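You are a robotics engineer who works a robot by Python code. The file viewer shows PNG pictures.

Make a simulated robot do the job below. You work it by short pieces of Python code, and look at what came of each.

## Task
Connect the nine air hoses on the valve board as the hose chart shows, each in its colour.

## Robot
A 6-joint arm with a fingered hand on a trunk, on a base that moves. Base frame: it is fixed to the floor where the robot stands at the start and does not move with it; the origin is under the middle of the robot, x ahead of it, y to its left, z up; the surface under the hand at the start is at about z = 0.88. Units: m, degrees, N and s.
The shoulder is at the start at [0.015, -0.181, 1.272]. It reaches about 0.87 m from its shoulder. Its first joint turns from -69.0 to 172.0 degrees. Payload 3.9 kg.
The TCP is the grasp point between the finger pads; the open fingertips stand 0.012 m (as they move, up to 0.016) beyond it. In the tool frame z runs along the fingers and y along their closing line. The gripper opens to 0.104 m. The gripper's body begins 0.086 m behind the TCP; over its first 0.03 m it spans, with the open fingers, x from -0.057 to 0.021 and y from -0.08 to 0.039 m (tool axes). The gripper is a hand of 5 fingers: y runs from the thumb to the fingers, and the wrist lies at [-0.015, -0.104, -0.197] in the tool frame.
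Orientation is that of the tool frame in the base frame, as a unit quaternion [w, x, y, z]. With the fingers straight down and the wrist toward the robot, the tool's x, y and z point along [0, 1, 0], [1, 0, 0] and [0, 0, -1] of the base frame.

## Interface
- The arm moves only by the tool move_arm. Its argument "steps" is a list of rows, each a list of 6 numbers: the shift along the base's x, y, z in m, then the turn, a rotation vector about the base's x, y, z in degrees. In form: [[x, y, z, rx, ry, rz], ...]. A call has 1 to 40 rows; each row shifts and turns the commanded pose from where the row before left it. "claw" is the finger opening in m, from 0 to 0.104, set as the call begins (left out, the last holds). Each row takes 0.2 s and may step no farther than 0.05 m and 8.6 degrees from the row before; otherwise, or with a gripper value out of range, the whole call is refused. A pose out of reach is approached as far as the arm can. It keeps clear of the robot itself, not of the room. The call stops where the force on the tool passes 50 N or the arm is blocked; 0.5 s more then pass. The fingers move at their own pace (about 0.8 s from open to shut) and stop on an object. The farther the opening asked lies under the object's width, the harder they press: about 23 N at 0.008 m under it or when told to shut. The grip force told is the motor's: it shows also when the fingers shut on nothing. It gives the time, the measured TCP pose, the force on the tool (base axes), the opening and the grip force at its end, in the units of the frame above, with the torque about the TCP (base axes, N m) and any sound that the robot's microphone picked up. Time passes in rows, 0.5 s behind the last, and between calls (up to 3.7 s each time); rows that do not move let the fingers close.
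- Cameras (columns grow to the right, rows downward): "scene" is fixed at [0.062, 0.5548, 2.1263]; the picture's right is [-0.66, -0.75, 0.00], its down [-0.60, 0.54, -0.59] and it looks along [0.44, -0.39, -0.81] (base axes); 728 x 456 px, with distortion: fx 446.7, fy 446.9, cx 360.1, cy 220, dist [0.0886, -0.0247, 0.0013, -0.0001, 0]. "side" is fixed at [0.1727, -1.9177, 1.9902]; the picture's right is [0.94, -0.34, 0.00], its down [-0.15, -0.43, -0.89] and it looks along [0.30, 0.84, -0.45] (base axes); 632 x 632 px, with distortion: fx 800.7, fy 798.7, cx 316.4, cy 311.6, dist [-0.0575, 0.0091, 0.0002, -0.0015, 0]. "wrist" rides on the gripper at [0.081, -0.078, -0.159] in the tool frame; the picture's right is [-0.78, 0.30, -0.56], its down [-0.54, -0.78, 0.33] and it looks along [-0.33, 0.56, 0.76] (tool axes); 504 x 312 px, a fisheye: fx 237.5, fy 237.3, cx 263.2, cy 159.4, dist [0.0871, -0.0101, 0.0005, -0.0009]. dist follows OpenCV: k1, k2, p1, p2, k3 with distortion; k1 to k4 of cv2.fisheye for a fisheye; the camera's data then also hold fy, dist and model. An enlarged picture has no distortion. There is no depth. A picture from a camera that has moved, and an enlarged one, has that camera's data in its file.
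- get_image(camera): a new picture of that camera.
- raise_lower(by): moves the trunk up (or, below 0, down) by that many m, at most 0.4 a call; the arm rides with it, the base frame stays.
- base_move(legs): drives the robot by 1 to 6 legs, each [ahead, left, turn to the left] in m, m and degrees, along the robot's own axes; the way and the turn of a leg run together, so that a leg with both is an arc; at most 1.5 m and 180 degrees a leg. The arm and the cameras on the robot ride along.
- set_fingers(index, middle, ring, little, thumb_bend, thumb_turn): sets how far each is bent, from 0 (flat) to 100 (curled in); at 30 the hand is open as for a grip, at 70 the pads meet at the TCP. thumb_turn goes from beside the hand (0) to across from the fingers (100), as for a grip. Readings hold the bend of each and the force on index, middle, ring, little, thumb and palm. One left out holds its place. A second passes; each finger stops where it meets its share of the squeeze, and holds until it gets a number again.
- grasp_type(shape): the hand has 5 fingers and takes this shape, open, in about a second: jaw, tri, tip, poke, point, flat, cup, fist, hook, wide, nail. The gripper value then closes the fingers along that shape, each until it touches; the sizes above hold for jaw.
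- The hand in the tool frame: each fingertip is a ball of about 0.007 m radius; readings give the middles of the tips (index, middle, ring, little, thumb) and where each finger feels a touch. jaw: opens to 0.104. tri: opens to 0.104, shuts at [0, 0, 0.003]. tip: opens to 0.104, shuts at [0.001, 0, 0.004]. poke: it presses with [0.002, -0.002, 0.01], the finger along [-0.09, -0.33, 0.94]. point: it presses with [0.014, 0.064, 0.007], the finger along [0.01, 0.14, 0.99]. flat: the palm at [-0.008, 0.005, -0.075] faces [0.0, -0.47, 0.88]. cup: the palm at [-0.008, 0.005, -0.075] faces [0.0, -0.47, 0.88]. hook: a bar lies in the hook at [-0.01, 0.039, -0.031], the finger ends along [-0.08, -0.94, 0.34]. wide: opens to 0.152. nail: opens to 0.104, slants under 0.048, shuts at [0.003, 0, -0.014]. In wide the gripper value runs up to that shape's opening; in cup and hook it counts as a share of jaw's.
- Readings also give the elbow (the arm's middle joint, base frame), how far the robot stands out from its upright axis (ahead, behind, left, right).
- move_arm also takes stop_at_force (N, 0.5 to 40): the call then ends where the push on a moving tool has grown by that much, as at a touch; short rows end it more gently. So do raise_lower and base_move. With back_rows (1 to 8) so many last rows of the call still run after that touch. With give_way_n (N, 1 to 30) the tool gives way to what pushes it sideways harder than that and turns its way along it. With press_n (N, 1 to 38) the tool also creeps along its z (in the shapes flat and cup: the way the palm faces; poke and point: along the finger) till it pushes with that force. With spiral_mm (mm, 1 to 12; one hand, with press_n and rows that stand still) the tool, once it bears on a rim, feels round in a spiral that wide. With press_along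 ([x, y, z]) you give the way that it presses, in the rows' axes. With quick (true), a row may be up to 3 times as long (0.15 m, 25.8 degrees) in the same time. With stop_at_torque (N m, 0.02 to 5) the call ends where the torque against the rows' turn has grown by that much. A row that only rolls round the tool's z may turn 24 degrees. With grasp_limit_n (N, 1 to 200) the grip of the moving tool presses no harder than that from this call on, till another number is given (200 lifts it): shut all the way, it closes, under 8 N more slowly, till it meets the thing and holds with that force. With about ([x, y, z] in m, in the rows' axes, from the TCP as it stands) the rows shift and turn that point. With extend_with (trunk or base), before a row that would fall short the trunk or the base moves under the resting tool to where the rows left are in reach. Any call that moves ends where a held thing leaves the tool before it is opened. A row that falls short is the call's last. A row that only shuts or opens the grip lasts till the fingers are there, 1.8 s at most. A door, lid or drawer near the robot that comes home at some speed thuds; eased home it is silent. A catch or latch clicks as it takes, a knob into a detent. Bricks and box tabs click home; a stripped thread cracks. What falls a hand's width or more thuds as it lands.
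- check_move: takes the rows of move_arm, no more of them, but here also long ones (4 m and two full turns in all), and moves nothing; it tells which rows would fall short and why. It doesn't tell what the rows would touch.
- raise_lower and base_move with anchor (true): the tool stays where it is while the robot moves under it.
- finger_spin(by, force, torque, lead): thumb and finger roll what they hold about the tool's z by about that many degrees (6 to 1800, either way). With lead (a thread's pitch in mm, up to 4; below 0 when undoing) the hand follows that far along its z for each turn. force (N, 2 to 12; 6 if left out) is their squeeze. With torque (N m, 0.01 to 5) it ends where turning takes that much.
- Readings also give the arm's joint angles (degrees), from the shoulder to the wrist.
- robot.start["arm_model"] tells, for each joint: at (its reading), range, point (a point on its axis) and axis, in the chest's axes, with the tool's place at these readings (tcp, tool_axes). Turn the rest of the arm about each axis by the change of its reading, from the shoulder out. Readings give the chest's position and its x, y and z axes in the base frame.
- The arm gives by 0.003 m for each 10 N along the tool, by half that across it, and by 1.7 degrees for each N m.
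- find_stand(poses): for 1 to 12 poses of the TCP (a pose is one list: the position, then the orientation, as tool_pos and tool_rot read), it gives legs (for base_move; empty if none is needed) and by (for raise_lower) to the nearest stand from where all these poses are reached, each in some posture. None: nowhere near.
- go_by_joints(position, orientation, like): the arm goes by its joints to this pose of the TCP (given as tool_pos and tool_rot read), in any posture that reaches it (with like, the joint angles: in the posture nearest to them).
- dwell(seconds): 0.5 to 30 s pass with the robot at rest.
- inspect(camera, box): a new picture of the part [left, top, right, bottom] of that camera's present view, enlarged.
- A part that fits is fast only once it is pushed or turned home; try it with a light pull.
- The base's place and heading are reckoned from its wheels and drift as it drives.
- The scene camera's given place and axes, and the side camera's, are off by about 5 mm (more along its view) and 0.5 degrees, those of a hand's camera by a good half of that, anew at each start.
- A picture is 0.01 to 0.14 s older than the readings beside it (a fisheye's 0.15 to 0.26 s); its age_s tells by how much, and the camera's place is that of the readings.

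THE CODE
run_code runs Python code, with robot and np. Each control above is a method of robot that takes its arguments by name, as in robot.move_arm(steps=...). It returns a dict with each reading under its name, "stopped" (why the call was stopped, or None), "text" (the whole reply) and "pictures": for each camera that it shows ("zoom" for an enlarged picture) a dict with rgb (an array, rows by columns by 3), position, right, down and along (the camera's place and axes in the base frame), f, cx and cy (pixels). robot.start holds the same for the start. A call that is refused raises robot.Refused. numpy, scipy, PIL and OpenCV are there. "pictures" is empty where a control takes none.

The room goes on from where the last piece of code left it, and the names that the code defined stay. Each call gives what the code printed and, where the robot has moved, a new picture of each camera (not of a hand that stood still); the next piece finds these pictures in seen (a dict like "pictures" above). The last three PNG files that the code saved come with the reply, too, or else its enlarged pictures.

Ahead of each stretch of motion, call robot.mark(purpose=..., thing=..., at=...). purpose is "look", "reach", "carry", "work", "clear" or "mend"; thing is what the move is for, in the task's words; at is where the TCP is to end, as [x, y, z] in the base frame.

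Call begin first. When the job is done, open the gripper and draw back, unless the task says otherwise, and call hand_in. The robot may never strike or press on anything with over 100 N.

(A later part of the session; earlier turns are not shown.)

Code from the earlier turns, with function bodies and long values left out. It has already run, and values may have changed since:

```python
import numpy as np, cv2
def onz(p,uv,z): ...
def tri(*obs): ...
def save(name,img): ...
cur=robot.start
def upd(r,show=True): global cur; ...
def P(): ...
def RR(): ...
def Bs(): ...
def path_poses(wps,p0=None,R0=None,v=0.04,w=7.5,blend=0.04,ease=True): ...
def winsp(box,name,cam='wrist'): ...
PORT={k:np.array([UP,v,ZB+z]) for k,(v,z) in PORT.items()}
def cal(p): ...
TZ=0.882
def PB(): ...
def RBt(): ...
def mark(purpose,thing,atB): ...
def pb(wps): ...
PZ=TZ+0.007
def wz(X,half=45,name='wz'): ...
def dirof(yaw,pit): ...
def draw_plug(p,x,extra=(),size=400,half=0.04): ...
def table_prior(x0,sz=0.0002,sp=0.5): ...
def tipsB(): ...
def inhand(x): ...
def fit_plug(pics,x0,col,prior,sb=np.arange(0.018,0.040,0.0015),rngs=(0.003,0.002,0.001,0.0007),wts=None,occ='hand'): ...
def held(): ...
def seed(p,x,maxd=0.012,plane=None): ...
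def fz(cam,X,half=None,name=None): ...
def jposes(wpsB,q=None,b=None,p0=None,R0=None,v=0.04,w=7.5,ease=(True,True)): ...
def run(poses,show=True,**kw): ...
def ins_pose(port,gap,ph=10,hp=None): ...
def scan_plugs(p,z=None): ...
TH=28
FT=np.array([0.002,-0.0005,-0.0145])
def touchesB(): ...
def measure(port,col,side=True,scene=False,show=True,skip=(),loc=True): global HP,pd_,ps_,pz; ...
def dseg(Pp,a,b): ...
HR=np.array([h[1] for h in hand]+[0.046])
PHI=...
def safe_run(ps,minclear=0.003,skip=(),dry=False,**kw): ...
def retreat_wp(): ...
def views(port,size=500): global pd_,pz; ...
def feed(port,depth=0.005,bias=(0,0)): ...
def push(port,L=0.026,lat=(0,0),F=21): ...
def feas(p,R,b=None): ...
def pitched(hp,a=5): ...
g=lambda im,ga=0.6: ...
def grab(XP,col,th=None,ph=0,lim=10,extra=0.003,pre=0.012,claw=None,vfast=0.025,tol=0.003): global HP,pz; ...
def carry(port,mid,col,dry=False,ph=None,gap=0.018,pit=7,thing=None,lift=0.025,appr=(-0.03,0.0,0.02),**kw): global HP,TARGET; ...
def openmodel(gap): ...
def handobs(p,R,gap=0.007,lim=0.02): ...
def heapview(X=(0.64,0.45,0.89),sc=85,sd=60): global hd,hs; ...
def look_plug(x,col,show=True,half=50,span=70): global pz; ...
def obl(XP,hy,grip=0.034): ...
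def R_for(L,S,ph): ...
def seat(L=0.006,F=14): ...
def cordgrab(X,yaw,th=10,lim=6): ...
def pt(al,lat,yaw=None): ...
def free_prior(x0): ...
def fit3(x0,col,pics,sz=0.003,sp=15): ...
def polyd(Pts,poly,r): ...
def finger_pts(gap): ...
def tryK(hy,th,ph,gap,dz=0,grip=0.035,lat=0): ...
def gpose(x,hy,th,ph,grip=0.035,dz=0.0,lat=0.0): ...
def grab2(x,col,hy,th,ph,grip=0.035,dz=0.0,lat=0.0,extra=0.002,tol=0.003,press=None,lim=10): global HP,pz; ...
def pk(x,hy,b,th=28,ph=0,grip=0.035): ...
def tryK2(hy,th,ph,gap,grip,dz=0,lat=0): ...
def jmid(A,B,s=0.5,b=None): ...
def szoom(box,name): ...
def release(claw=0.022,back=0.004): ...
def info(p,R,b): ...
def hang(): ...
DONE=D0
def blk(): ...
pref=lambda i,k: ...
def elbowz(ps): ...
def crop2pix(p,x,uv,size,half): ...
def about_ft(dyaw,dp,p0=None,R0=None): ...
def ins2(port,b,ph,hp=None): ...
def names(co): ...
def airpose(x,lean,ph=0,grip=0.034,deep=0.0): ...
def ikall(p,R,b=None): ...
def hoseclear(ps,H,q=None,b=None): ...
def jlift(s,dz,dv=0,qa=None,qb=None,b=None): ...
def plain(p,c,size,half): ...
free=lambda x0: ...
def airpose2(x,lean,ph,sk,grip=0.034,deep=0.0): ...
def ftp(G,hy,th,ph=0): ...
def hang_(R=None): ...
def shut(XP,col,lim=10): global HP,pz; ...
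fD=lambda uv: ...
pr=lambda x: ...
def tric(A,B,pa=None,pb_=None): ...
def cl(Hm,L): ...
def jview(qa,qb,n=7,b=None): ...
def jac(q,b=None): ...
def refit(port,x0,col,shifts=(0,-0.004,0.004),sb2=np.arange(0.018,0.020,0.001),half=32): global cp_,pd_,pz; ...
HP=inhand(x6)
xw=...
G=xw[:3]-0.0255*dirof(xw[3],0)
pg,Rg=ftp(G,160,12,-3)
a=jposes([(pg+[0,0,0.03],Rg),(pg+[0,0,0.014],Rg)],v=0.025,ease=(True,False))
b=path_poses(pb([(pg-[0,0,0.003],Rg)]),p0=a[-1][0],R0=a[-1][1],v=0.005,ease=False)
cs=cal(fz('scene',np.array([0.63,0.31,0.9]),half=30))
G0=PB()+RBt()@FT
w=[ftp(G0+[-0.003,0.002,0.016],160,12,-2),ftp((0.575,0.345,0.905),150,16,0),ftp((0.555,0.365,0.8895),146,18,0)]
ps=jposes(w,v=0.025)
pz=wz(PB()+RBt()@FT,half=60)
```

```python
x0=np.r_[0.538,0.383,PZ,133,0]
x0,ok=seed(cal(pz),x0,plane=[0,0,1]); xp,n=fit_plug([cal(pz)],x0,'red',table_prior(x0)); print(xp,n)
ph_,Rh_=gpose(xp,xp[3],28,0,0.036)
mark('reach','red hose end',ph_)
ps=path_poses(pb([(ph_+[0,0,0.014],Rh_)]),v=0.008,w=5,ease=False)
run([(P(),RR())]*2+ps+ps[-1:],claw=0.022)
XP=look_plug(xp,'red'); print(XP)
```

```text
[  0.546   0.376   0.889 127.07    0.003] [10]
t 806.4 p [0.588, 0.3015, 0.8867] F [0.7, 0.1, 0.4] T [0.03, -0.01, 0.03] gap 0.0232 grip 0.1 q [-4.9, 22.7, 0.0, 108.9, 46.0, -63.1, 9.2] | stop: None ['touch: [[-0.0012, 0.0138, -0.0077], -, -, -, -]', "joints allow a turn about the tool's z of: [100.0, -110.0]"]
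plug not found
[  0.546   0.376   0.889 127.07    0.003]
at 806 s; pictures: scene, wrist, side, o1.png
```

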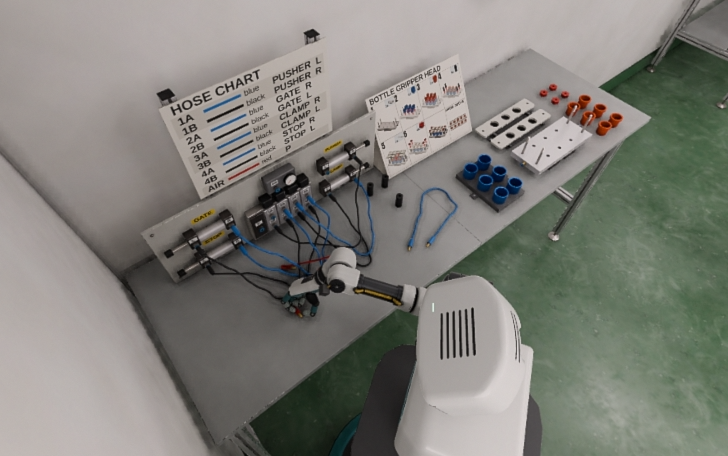

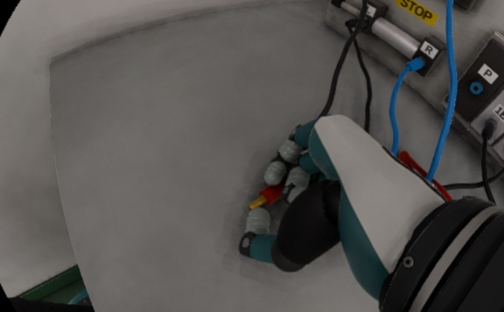

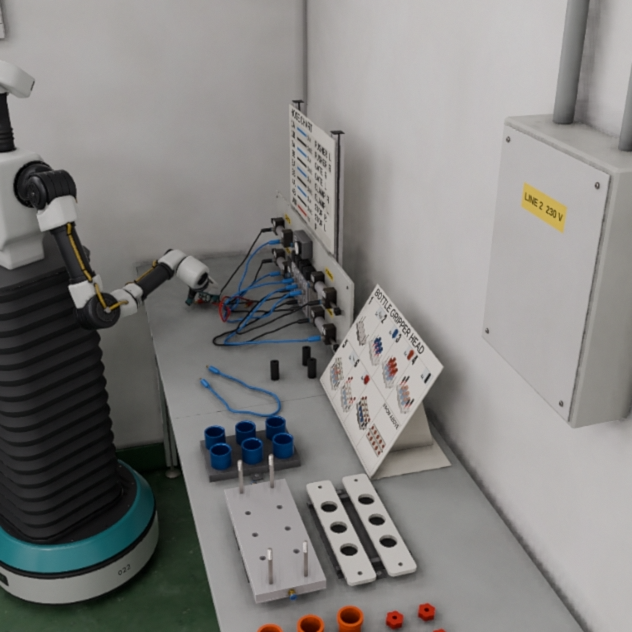

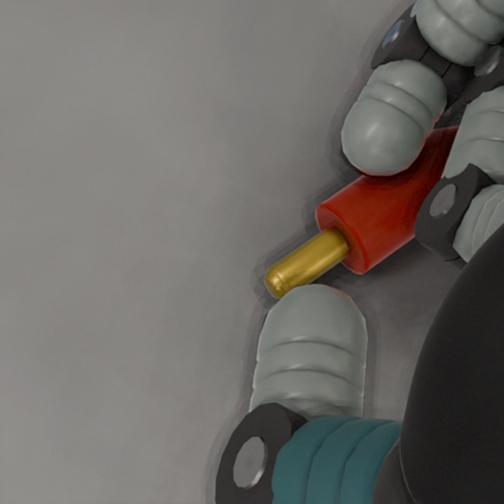

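```python
print([(c,x.round(3),n,s) for c,x,n,s in scan_plugs(cal(pz))])
cs=cal(fz('scene',np.array([0.58,0.34,0.9]),half=36)); cd=cal(fz('side',np.array([0.61,0.31,0.9]),half=40))
save('b.png',g(cs['rgb'],0.7)); save('c.png',g(cd['rgb'],0.7))
```

```text
[]
at 806 s; pictures: b.png, c.png
```

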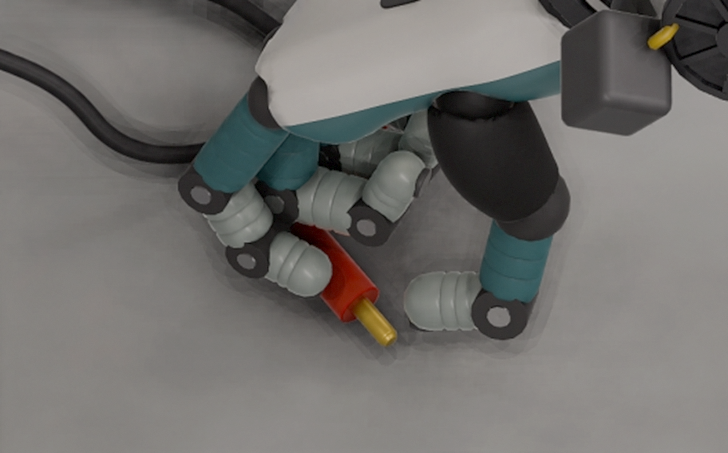

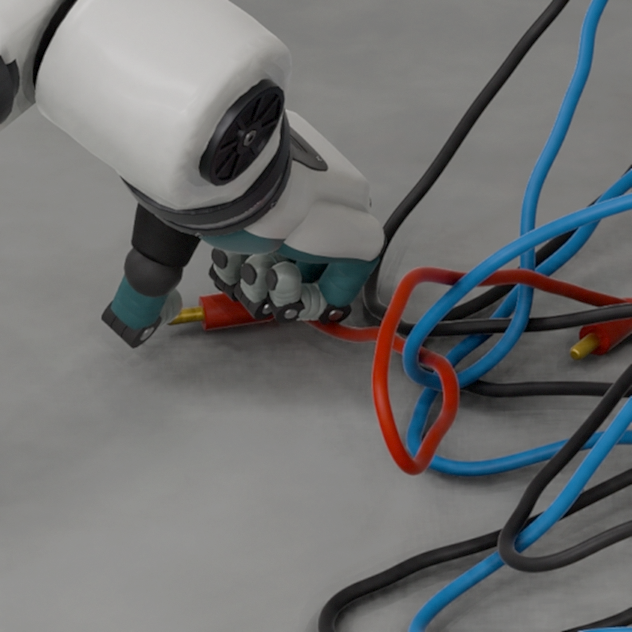

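```python
Xt=onz(cal(pz),(272,287),PZ); Xf=onz(cal(pz),(342,238),PZ); yaw=np.degrees(np.arctan2(*(Xt-Xf)[1::-1])); print(Xt,Xf,yaw)
x0=np.r_[Xt,yaw,0]; xp,n=fit_plug([cal(pz)],x0,'red',table_prior(x0),sb=np.arange(0.017,0.028,0.001)); print(xp,n)
print(tri((cs,(392,343)),(cd,(168,318))),tri((cs,(360,305)),(cd,(204,314))),tri((cs,(392,343)),(cal(pz),(272,287))))
save('o1.png',np.hstack([draw_plug(p_,xp,size=400,half=0.05) for p_ in (cal(pz),cs,cd)]))
print([onz(cd,uv,TZ+0.004).round(3) for uv in [(310,322),(335,331),(375,334)]],tipsB()[[0,4]].round(3))
print([(hy,pk(xp,hy,Bs())) for hy in (150,160,170,180)])
```

```text
[0.557 0.349 0.889] [0.573 0.349 0.889] -176.58860742154488
[   0.557    0.348    0.889 -175.066    0.059] [39]
(array([0.555, 0.352, 0.888]), np.float64(0.0012686301365243873)) (array([0.57 , 0.352, 0.888]), np.float64(0.0005912840305591433)) (array([0.559, 0.351, 0.88 ]), np.float64(0.0015157223018587142))
[array([0.61 , 0.338, 0.886]), array([0.618, 0.327, 0.886]), array([0.633, 0.32 , 0.886])] [[0.584 0.359 0.902]
 [0.554 0.337 0.903]]
[(150, (39, 78, 92)), (160, (31, 76, 86)), (170, (23, 71, 79)), (180, (16, 68, 72))]
at 806 s; pictures: o1.png
```

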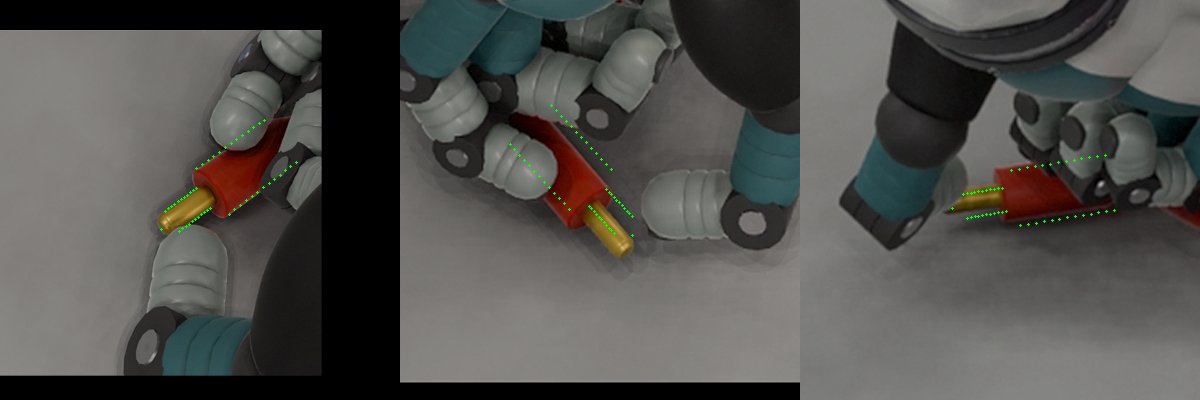

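```python
xp[3]%=360
ph_,Rh_=gpose(xp,167,24,0,0.035); print(ikall(ph_,Rh_))
mark('reach','red hose end',ph_)
ps=jposes([(PB()+[0.002,0,0.010],RBt()),(ph_+[0,0,0.024],Rh_)],v=0.02,w=7.5)
safe_run(ps+ps[-1:],skip=('table',))
XP=look_plug(xp,'red'); print(XP)
```

```text
[([16, 23, 0, 85, 64, -88, -35], 27, 70)]
  sim 8 rows ok True margin 26 maxstep 8 q [ 16.  24.   0.  89.  65. -89. -31.] {}
    (0.57,0.36,0.90) (0.58,0.36,0.90) (0.59,0.35,0.90)
t 808.3 p [0.6091, 0.3011, 0.898] F [0.4, 0.1, -0.6] T [0.03, -0.01, -0.01] gap 0.0217 grip 0.0 q [15.9, 23.5, 0.0, 88.8, 64.4, -89.6, -31.4] | stop: None ["joints allow a turn about the tool's z of: [130.0, -50.0]"]
plug [  0.559   0.348   0.889 186.046   0.039] [45] moved [ 2.  -0.4 -0. ] 1.1 False
[  0.559   0.348   0.889 186.046   0.039]
at 808 s; pictures: scene, wrist, side, o1.png
```

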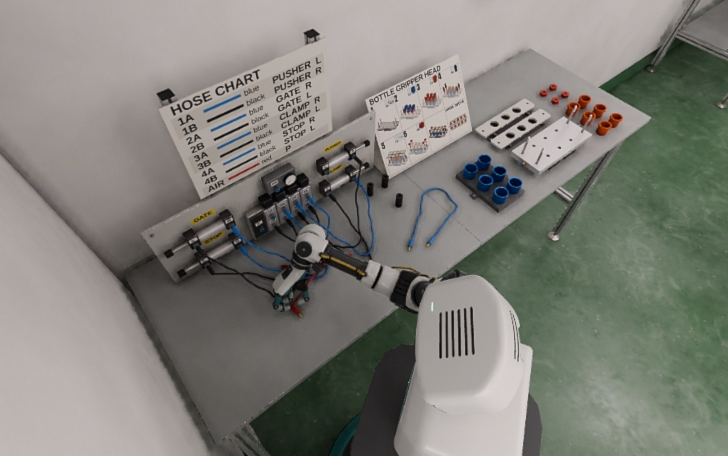

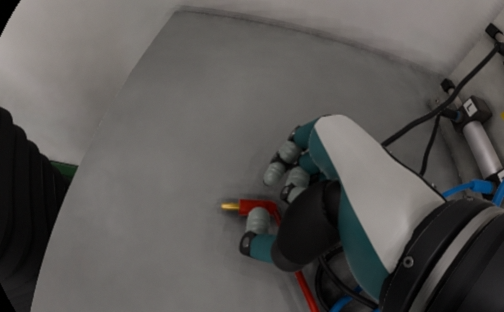

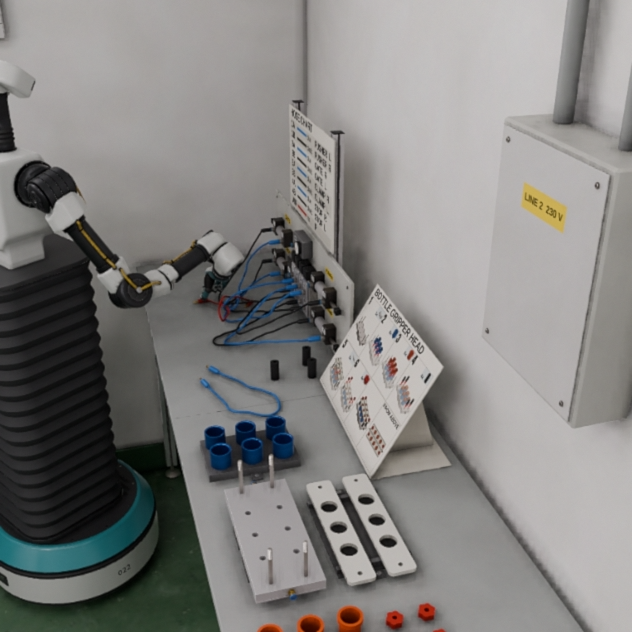

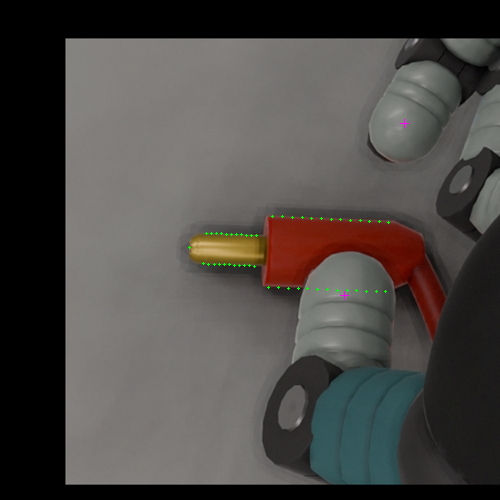

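```python
print(TH)
grab(obl(XP,169,0.035),'red',th=24,extra=0.004)
print([l for l in cur['text'].split('\n') if 'touch' in l],PB())
```

```text
28
t 810.3 p [0.613, 0.3005, 0.8725] F [0.7, -0.3, 0.5] T [-0.04, 0.01, 0.07] gap 0.0224 grip 0.1 q [17.4, 21.8, 0.0, 83.0, 62.6, -89.1, -36.9] | stop: stopped in row 5: the force on the tool changed by as much as was asked; the commanded pose now lies on the row's line, as far along as the tool got ['touch: [-, -, -, -, [-0.002, -0.0212, -0.0077]]', "joints allow a turn about the tool's z of: [140.0, -50.0]", "stopped in row 5: the force on the tool changed by as much as was asked; the commanded pose now lies on the row's line, as far along as the tool got"]
  down: err [ 1.5  0.4 -0.5] tips z [0.888 0.889] [None, None, None, None, array([0.592, 0.332, 0.881])]
t 812.9 p [0.6096, 0.3, 0.8738] F [0.7, 0.6, 2.8] T [-0.01, -0.06, 0.01] gap 0.0079 grip 9.5 q [17.3, 21.8, 0.0, 83.0, 62.6, -89.0, -37.0] | stop: None ['mean force: [-0.13, -0.11, 3.79]', 'touch: [[0.0021, 0.006, -0.0126], -, -, -, [0.0047, -0.0079, -0.0133]]', "joints allow a turn about the tool's z of: [150.0, -50.0]"]
  closed [array([0.593, 0.358, 0.888]), None, None, None, array([0.588, 0.344, 0.89 ])] [10.8, 0.1, 0.0, 0.0, 10.2, 0.1] [0.891 0.891]
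in hand: tip [ 0.032 -0.007 -0.001] lean 23.7 skew -6.7 grip@31.4 mm, axis beyond contacts 0.0 mm, lateral -2.6
['touch: [[0.0021, 0.006, -0.0126], -, -, -, [0.0047, -0.0079, -0.0133]]'] [0.588 0.352 0.876]
at 813 s; pictures: scene, wrist, side, o1.png
```

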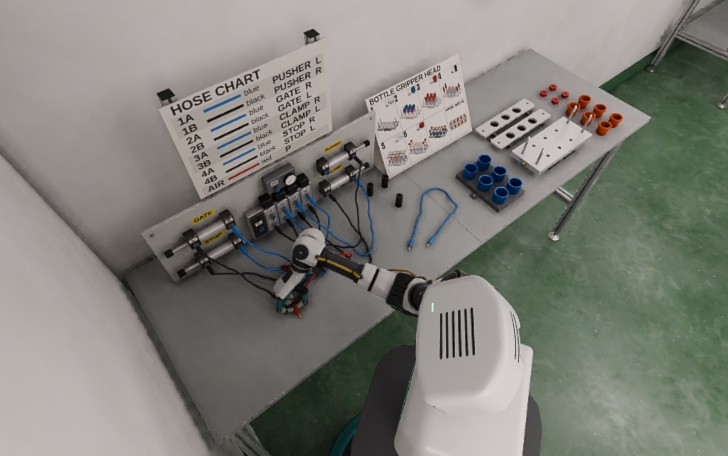

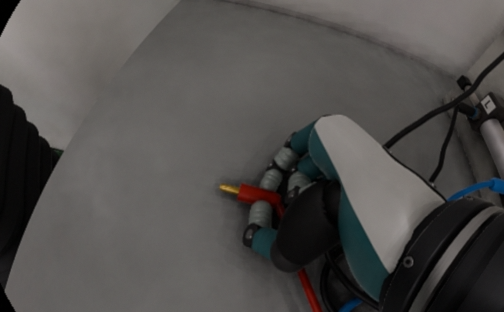

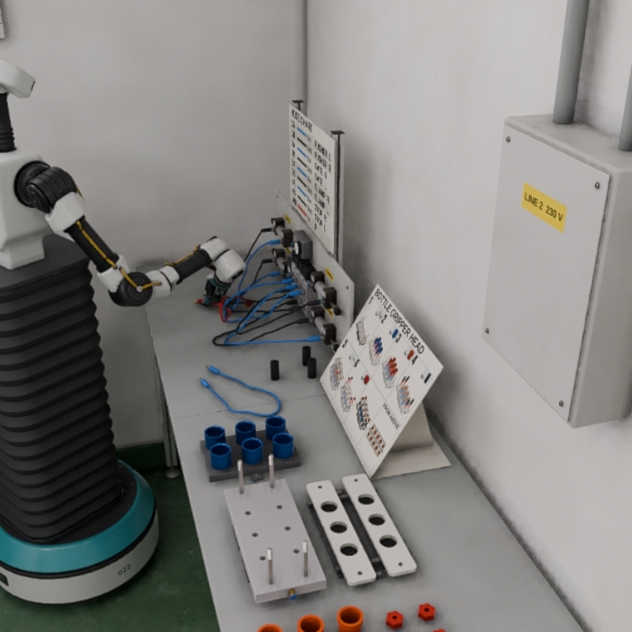

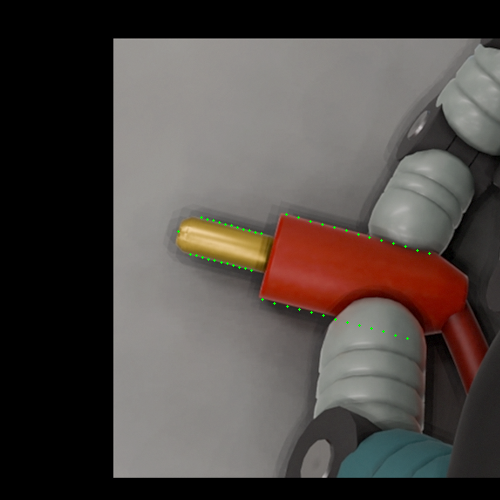

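```python
cs=cal(fz('scene',np.array([0.74,0.32,0.96]),half=45)); cd=cal(fz('side',np.array([0.73,0.32,0.96]),half=48))
save('b.png',g(cs['rgb'],0.7)); save('c.png',g(cd['rgb'],0.7))
```

```text
at 813 s; pictures: b.png, c.png
```

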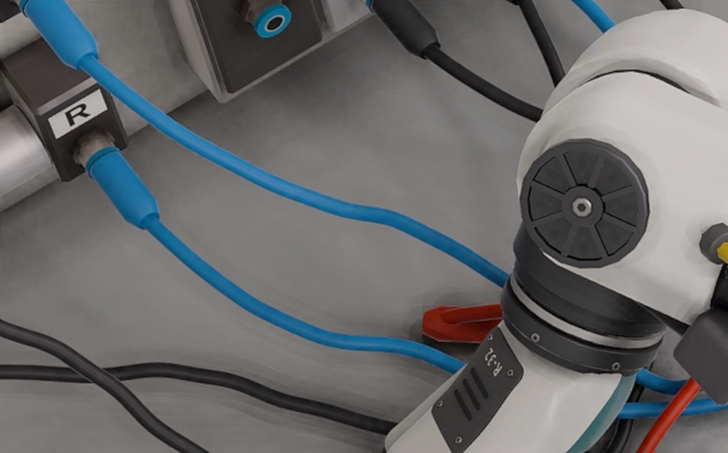

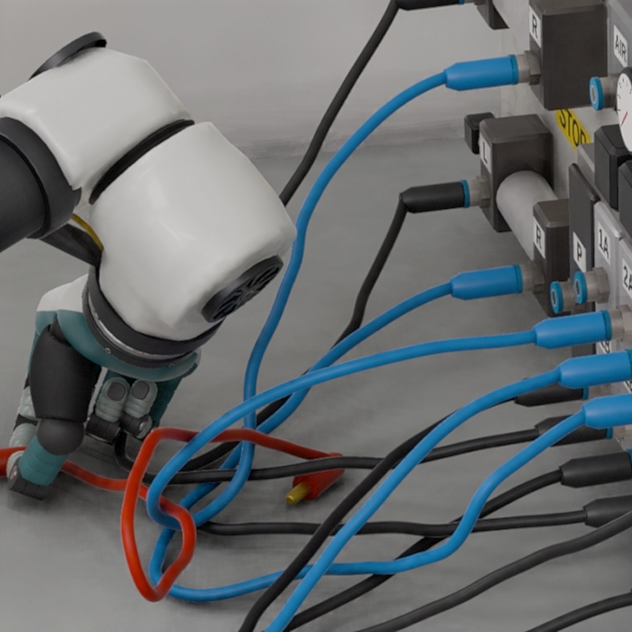

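```python
CL=tric([(90,62),(150,112),(220,158),(290,192),(350,211),(390,218),(450,248),(505,280)],[(447,77),(400,100),(350,145),(310,205),(292,265),(270,325),(252,375),(249,440),(240,485)])
print(CL.round(3))
SRh=tric([(152,223),(200,268),(260,310),(330,340),(400,346),(455,368)],[(452,288),(400,310),(345,345),(310,380),(285,412),(250,440)]); print(SRh.round(3))
TARGET='P'
hp=pitched(HP,2)
for ph in (8,14,20,26):
    p_,R_=ins_pose('P',0.018,ph,hp=hp); p2,R2=ins_pose('P',-0.019,ph,hp=hp)
    cl=lambda p,R:round(1000*min((dseg(openmodel(0.007)@R.T+p,CL[i,:3],CL[i+1,:3])-HR).min() for i in range(len(CL)-1)))
    print(ph,cl(p_,R_),cl(p2,R2),handobs(p2,R2),ins2('P',Bs(),ph,hp=hp))
mid=[ftp((0.585,0.355,0.95),150,28,0),ftp((0.62,0.34,1.01),90,30,0),ftp((0.70,0.30,1.03),25,30,8)]
carry('P',mid,'red',pit=2,ph=16,lift=0.02,appr=(-0.025,-0.005,0.025),dry=True)
```

```text
[[0.806 0.379 1.049 0.   ]
 [0.78  0.371 1.041 0.   ]
 [0.757 0.359 1.028 0.   ]
 [0.738 0.345 1.015 0.   ]
 [0.726 0.329 1.001 0.   ]
 [0.72  0.317 0.993 0.   ]
 [0.707 0.303 0.973 0.   ]
 [0.694 0.29  0.954 0.   ]]
[[0.807 0.379 0.939 0.   ]
 [0.781 0.374 0.933 0.   ]
 [0.756 0.364 0.926 0.   ]
 [0.734 0.349 0.917 0.   ]
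 [0.718 0.328 0.912 0.   ]
 [0.7   0.316 0.906 0.   ]]
8 16 13 {'board': (9, 28), 'chart': (10, 28), 'valve': (18, 15), 'ports': (13, 17), 'plugs': (20, 1)} [(21, 19), (55, 17)]
14 19 24 {'board': (10, 28), 'chart': (9, 28), 'valve': (18, 15), 'ports': (14, 17), 'plugs': (17, 18)} [(31, 29), (60, 16)]
20 20 34 {'board': (10, 28), 'chart': (9, 28), 'valve': (18, 15), 'ports': (15, 17), 'plugs': (14, 18)} [(39, 28), (65, 16)]
26 21 41 {'board': (10, 28), 'chart': (9, 28), 'valve': (18, 15), 'ports': (18, 17), 'plugs': (12, 18)} [(45, 28), (69, 16)]
final q [ 54.   8.   0.  34. -23. -86. 134.]
  sim 27 rows ok True margin 12 maxstep 11 q [ 43.   7.   0.  54. -22. -95. 132.] {'board': (0.047, 26, 28), 'chart': (0.047, 26, 28), 'valve': (0.055, 26, 15), 'ports': (0.05, 26, 17), 'plugs': (0.026, 26, 18)}
    (0.59,0.35,0.93) (0.57,0.37,0.96) (0.59,0.37,0.97) (0.62,0.35,1.00) (0.65,0.32,1.01) (0.68,0.30,1.01) (0.71,0.30,1.02) (0.75,0.30,1.00) (0.79,0.30,0.95)
NOT RUN True {} every row is in reach
at 813 s; pictures: scene, wrist, side
```

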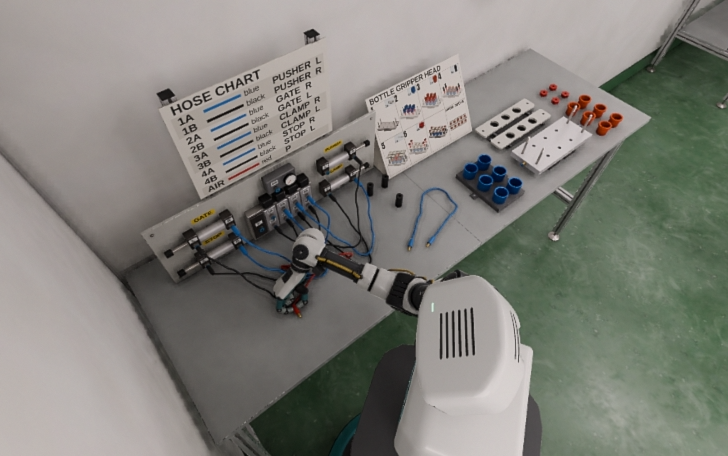

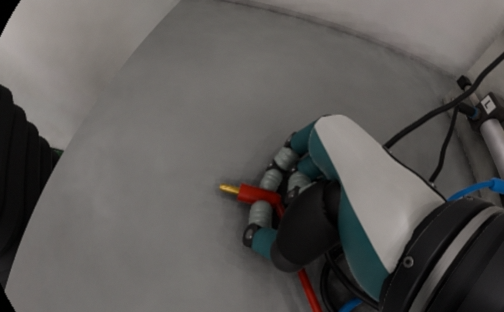

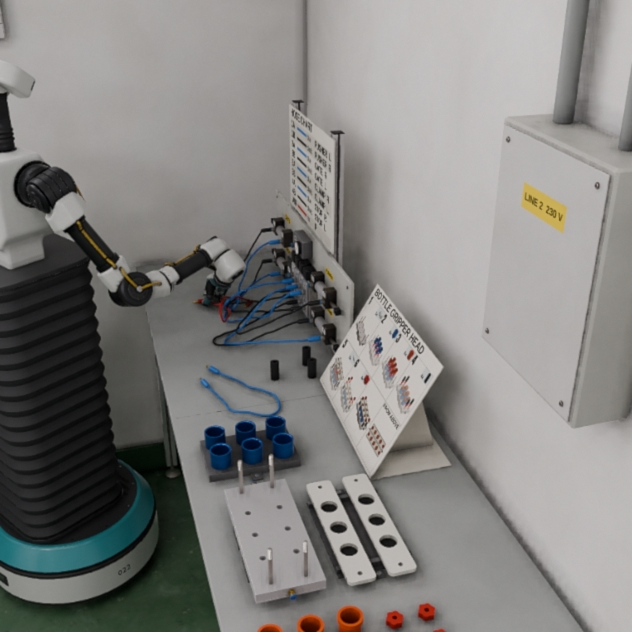

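```python
PHI['P']=16
if carry('P',mid,'red',pit=2,ph=16,lift=0.02,appr=(-0.025,-0.005,0.025)):
    print(cur['finger forces']); x2=measure('P','red')
```

```text
final q [ 54.   8.   0.  34. -23. -86. 134.]
  sim 27 rows ok True margin 12 maxstep 11 q [ 43.   7.   0.  54. -22. -95. 132.] {'board': (0.047, 26, 28), 'chart': (0.047, 26, 28), 'valve': (0.055, 26, 15), 'ports': (0.05, 26, 17), 'plugs': (0.026, 26, 18)}
    (0.59,0.35,0.93) (0.57,0.37,0.96) (0.59,0.37,0.97) (0.62,0.35,1.00) (0.65,0.32,1.01) (0.68,0.30,1.01) (0.71,0.30,1.02) (0.75,0.30,1.00) (0.79,0.30,0.95)
t 818.9 p [0.8097, 0.2314, 0.9475] F [-0.5, -0.3, 0.3] T [-0.01, 0.01, -0.01] gap 0.0071 grip 5.0 q [43.6, 6.4, 0.0, 51.2, -23.0, -94.0, 132.3] | stop: None ['touch: [[0.0026, 0.0041, -0.0134], -, -, -, [0.0029, -0.0079, -0.0141]]', "joints allow a turn about the tool's z of: [50.0, -240.0]"]
[6.2, 0.1, 0.1, 0.1, 6.2, 0.0]
loc shift [-0.5  1.1 -0.5] 0.02 [('P', np.float64(0.2)), ('P', np.float64(0.2)), ('1A', np.float64(0.3))]
tri [-0.4  0.5  3.8] 0.1
in hand: tip [ 0.033 -0.008  0.001] lean 21.3 skew -9.1 grip@34.0 mm, axis beyond contacts 2.5 mm, lateral -1.0
tip-port mm [-15.3   2.9  -3.8] yaw 2.2 pitch 1.1 [43, 34]
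at 819 s; pictures: scene, wrist, side, o1.png
```

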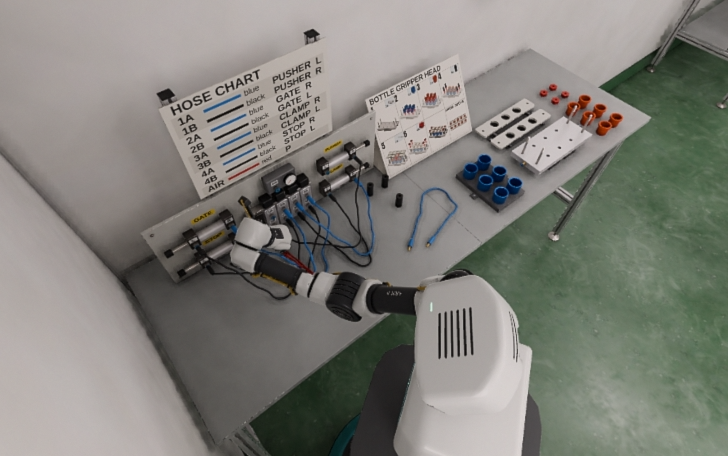

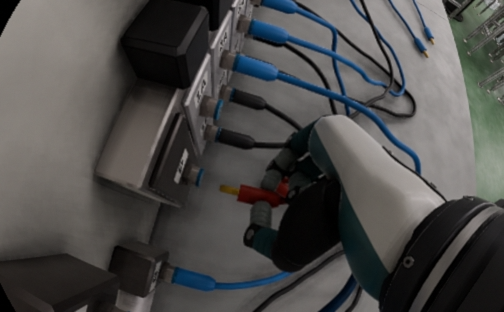

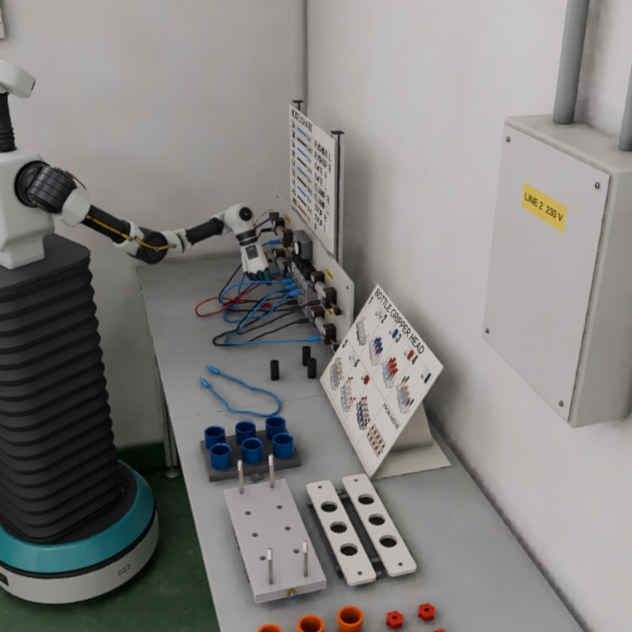

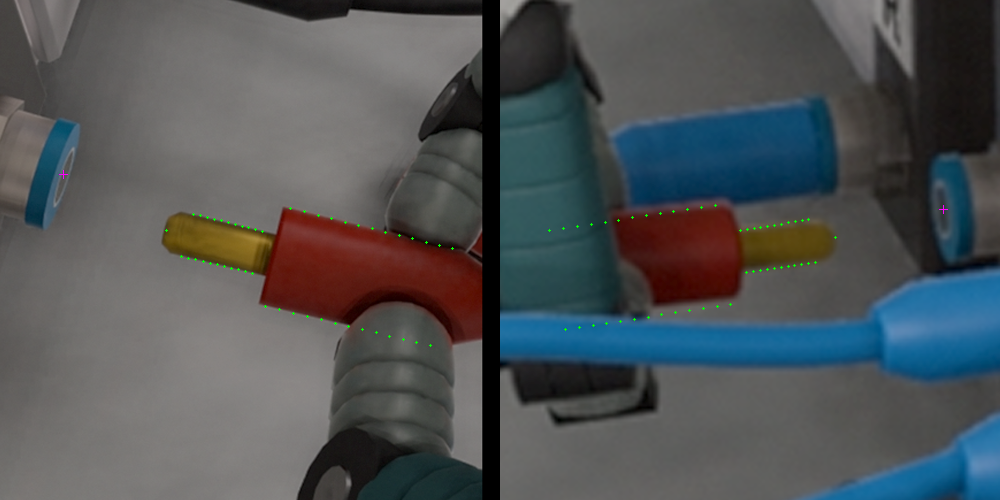

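```python
for L,S in [(21.3,-9.1),(23,-8),(25,-6),(27,-5)]:
    R_=R_for(L,S,16); p_=PORT['P']+[0.019,0,0]-R_@HP[0]; q_=feas(p_,R_); print(L,S,handobs(p_,R_),None if q_ is None else q_.round(0))
mark('work','push the red hose end into port P',ins_pose('P',-0.019,16)[0])
R_=R_for(23,-8,16); p_=PORT['P']-[0.003,0,0]-R_@HP[0]
ps=path_poses(pb([(p_,R_)]),v=0.006,w=2.5,ease=False); run(ps+ps[-1:])
x6=refit('P',held(),'red',sb2=np.arange(0.018,0.026,0.001))
```

```text
21.3 -9.1 {'board': (7, 28), 'chart': (7, 28), 'valve': (18, 15), 'ports': (16, 17), 'plugs': (18, 18)} [ 55.   8.   0.  32. -22. -87. 135.]
23 -8 {'board': (13, 28), 'chart': (13, 28), 'valve': (19, 15), 'ports': (17, 17), 'plugs': (17, 18)} [ 52.   8.   0.  36. -23. -87. 135.]
25 -6 {'ports': (17, 17), 'plugs': (15, 18)} [ 49.   8.   0.  41. -24. -86. 135.]
27 -5 {'ports': (18, 17), 'plugs': (14, 18)} [ 47.   8.   0.  43. -25. -85. 135.]
t 820.5 p [0.8214, 0.2285, 0.9514] F [0.0, 0.3, -0.1] T [-0.02, 0.01, -0.03] gap 0.0072 grip 4.2 q [45.9, 6.9, 0.0, 46.9, -23.4, -92.1, 134.2] | stop: None ['touch: [[0.0031, 0.0048, -0.0141], -, -, -, [0.0037, -0.008, -0.0137]]', "joints allow a turn about the tool's z of: [30.0, -230.0]"]
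in hand: tip [ 0.033 -0.008  0.002] lean 21.4 skew -9.3 grip@34.0 mm, axis beyond contacts 3.9 mm, lateral -0.5
tip-port [-3.  -0.1 -0.7] [1.  1.8] [41, 34] [5.3, 0.1, 0.0, 0.0, 5.3, 0.0]
at 821 s; pictures: scene, wrist, side, o1.png
```

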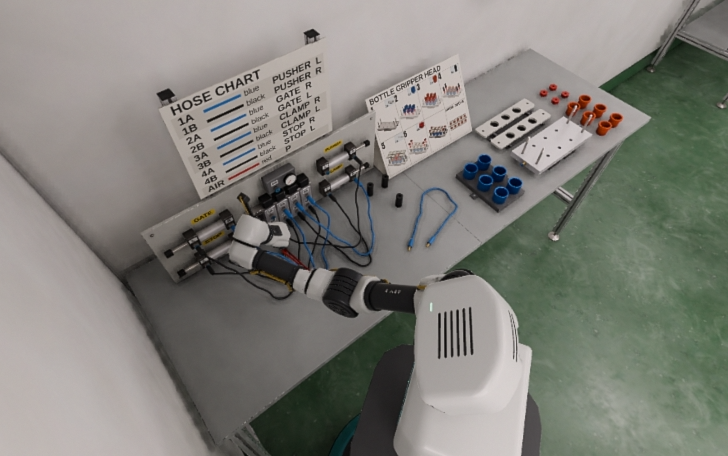

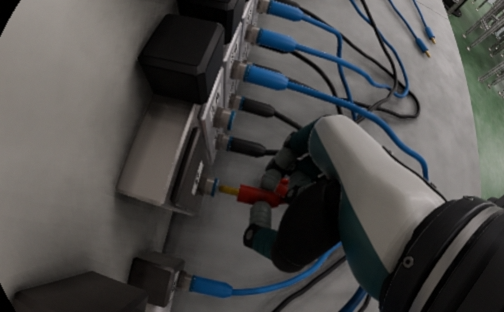

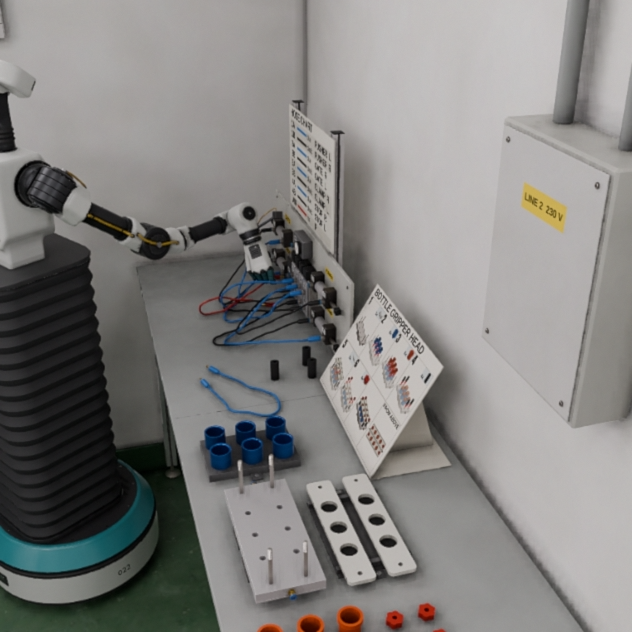

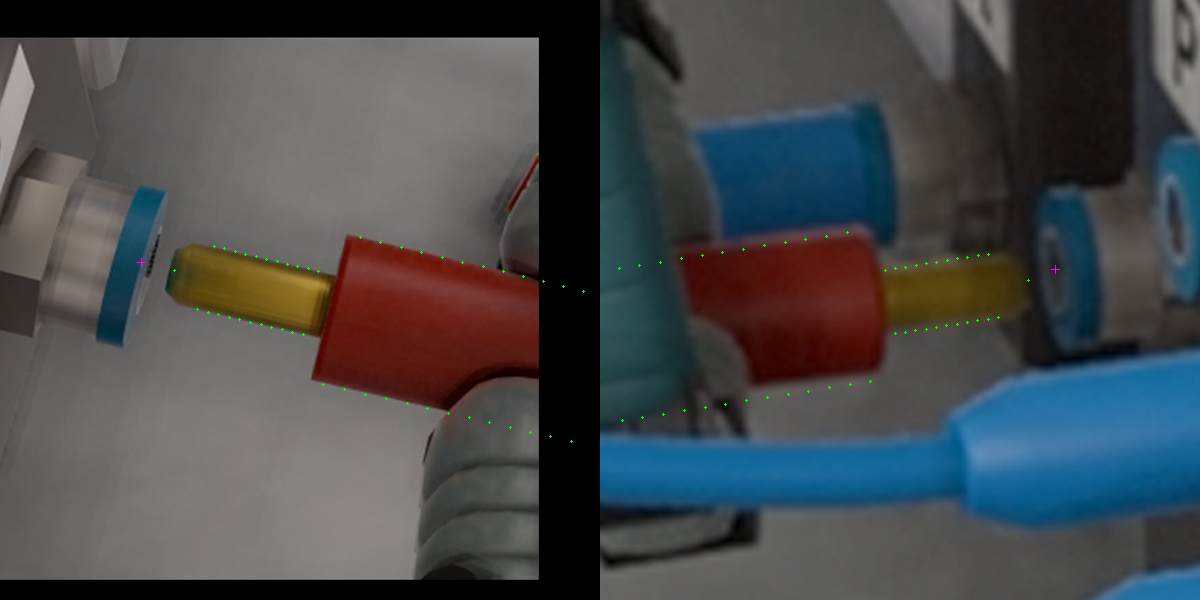

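```python
HP=inhand(x6); feed('P',depth=0.006); views('P')
```

```text
t 821.8 p [0.8288, 0.2266, 0.9509] F [-2.8, 1.0, -0.4] T [-0.02, -0.02, 0.01] gap 0.0075 grip 5.9 q [48.1, 7.3, 0.0, 42.9, -23.4, -90.3, 134.5] | stop: None ['touch: [[0.003, 0.0046, -0.0138], -, -, -, [0.0039, -0.0074, -0.0127]]', "joints allow a turn about the tool's z of: [20.0, -220.0]"]
  fed [ 4.5 -1.4 -1.1] F [-2.9  0.8 -0.4] [5.5, 0.0, 0.1, 0.0, 5.9, 0.0]
at 822 s; pictures: scene, wrist, side, o1.png
```

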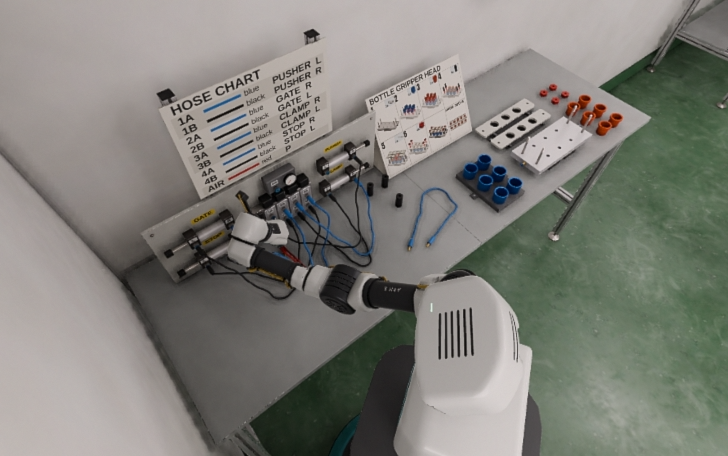

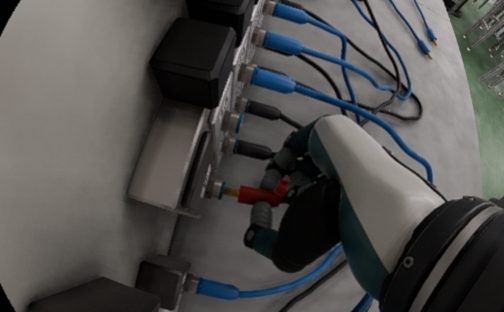

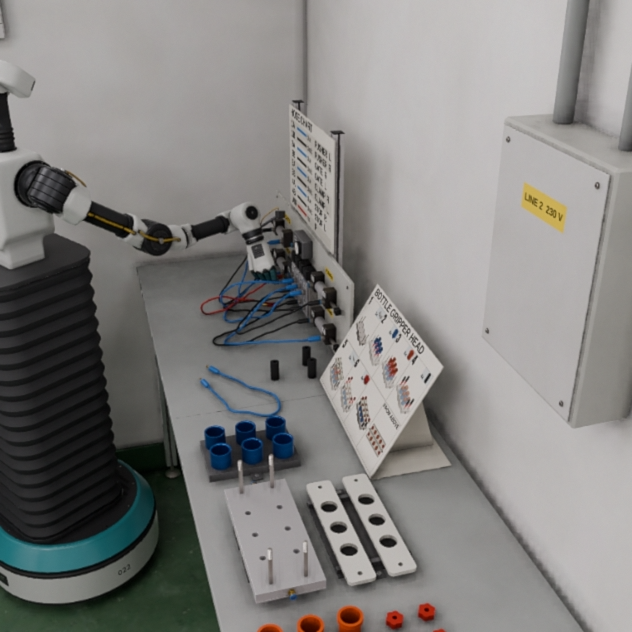

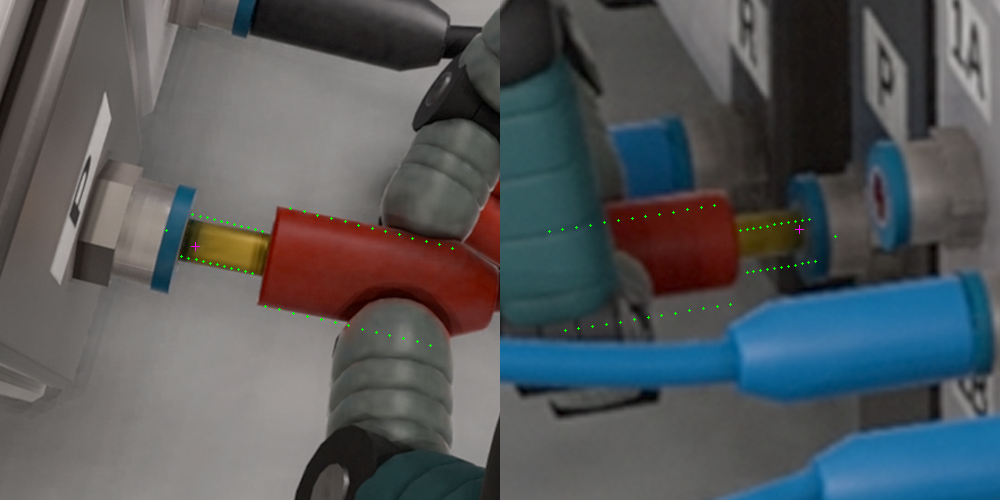

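```python
x7=refit('P',held()+[-0.001,0.001,0.001,0,0],'red',shifts=(0,-0.002),sb2=np.arange(0.018,0.030,0.001),half=45)
print(handobs(PB()+[0.016,0,0],RBt()))
```

```text
in hand: tip [ 0.031 -0.008 -0.001] lean 21.7 skew -11.1 grip@31.1 mm, axis beyond contacts 1.6 mm, lateral -1.0
tip-port [ 1.8 -0.6  0.6] [2.8 2.1] [40, 29] [5.5, 0.0, 0.1, 0.0, 5.9, 0.0]
{'board': (13, 28), 'chart': (13, 28), 'valve': (18, 15), 'ports': (16, 17), 'plugs': (17, 18)}
at 822 s; pictures: o1.png
```

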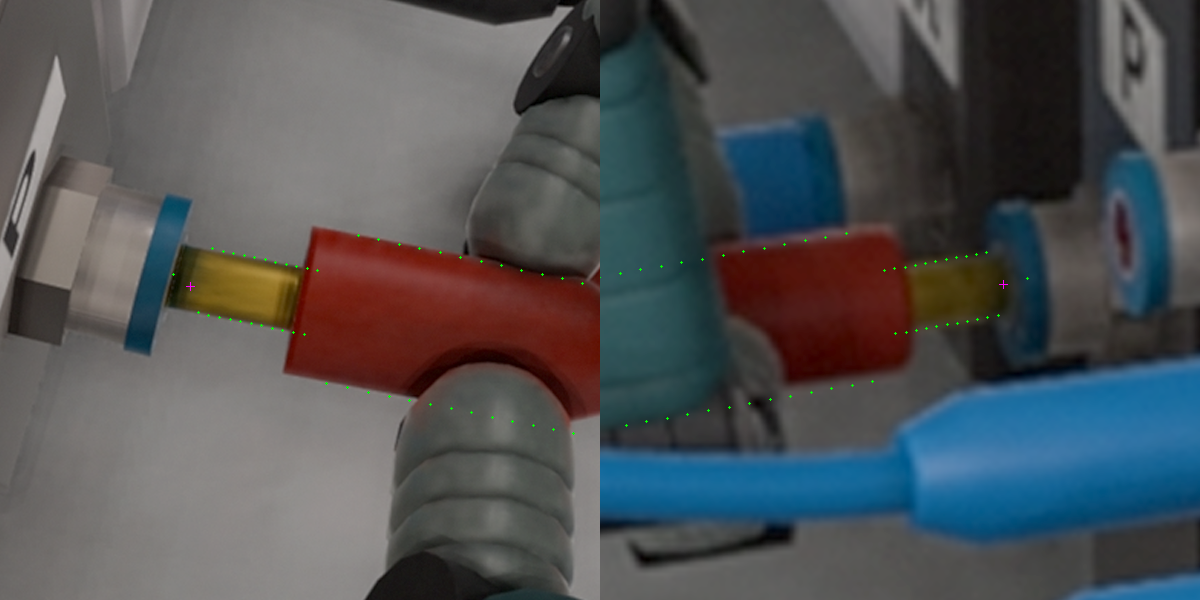

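```python
sn=push('P',0.021,lat=(0.0015,0.0008),F=25); print(sn); views('P')
```

```text
t 823.8 p [0.844, 0.2276, 0.9521] F [-18.0, 1.8, -0.7] T [-0.03, -0.22, -0.08] gap 0.0063 grip 22.0 q [54.6, 7.6, 0.0, 30.2, -23.8, -84.5, 136.2] | stop: None ['touch: [[0.0019, 0.0051, -0.013], -, -, -, [0.002, -0.0072, -0.0124]]', "joints allow a turn about the tool's z of: [10.0, -200.0]", 'heard: snap']
  pushed [15.1  2.3  1.2] F [-18.1   0.3  -0.7] [21.6, 0.1, 0.1, 0.0, 20.9, 0.0]
True
at 824 s; pictures: scene, wrist, side, o1.png
```

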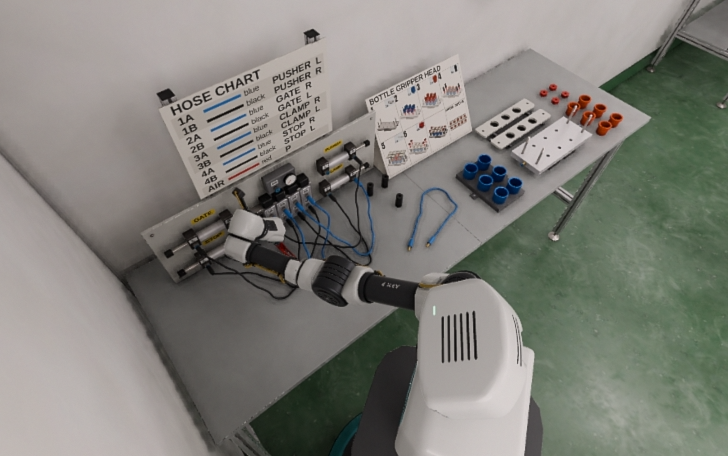

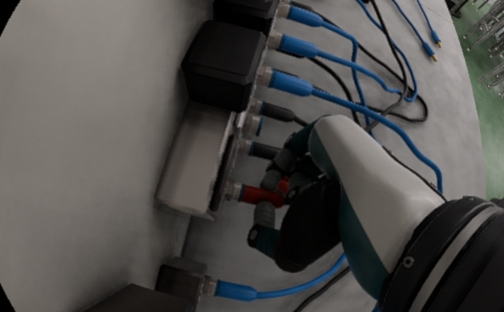

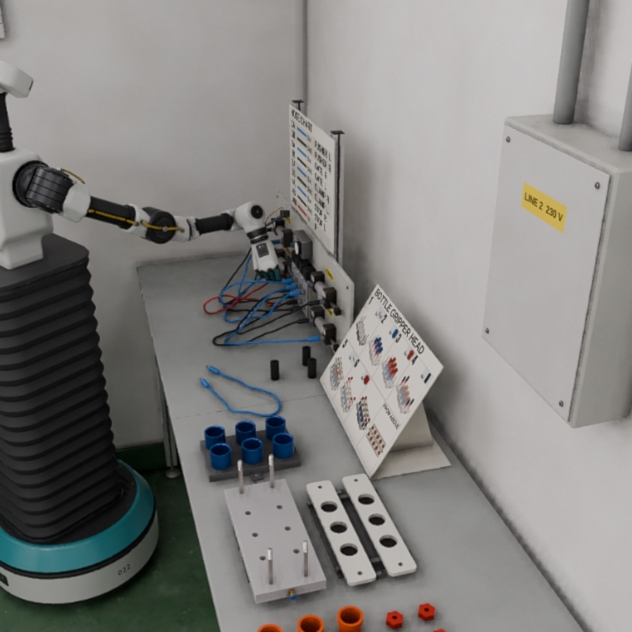

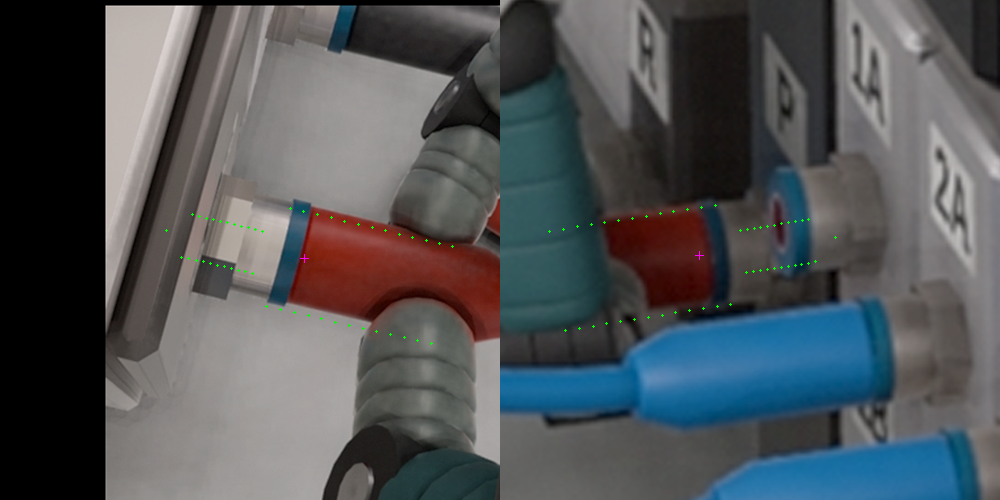

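```python
DONE.add('P'); TARGET=None; release(0.02,back=0.008)
safe_run(path_poses(pb(retreat_wp()),v=0.015,w=6),skip=('plugs',))
heapview([0.68,0.27,0.92],60,52)
w1=winsp([150,120,400,312],'w1'); save('c.png',g(w1['rgb'],0.7))
```

```text
t 825.1 p [0.8419, 0.2273, 0.953] F [-0.3, -0.1, 0.2] T [0.0, 0.03, 0.0] gap 0.0205 grip 0.0 q [51.8, 7.5, 0.0, 36.2, -23.6, -87.3, 135.2] | stop: None ["joints allow a turn about the tool's z of: [10.0, -210.0]"]
  sim 5 rows ok True margin 13 maxstep 7 q [  43.    8.    0.   62.  -23. -102.  130.] {'board': (0.021, 0, 28), 'chart': (0.019, 0, 28), 'valve': (0.025, 0, 15), 'reg': (0.059, 0, 4), 'cyl': (0.045, 0, 15), 'ports': (0.021, 0, 17)}
    (0.81,0.30,0.97) (0.79,0.29,0.99)
t 827.3 p [0.8053, 0.2218, 0.9927] F [-0.5, 1.2, 0.4] T [0.0, 0.0, 0.0] gap 0.0204 grip 0.0 q [42.9, 7.4, 0.0, 60.2, -23.3, -101.5, 130.1] | stop: None ["joints allow a turn about the tool's z of: [50.0, -290.0]"]
at 827 s; pictures: scene, wrist, side, a.png, b.png, c.png
```

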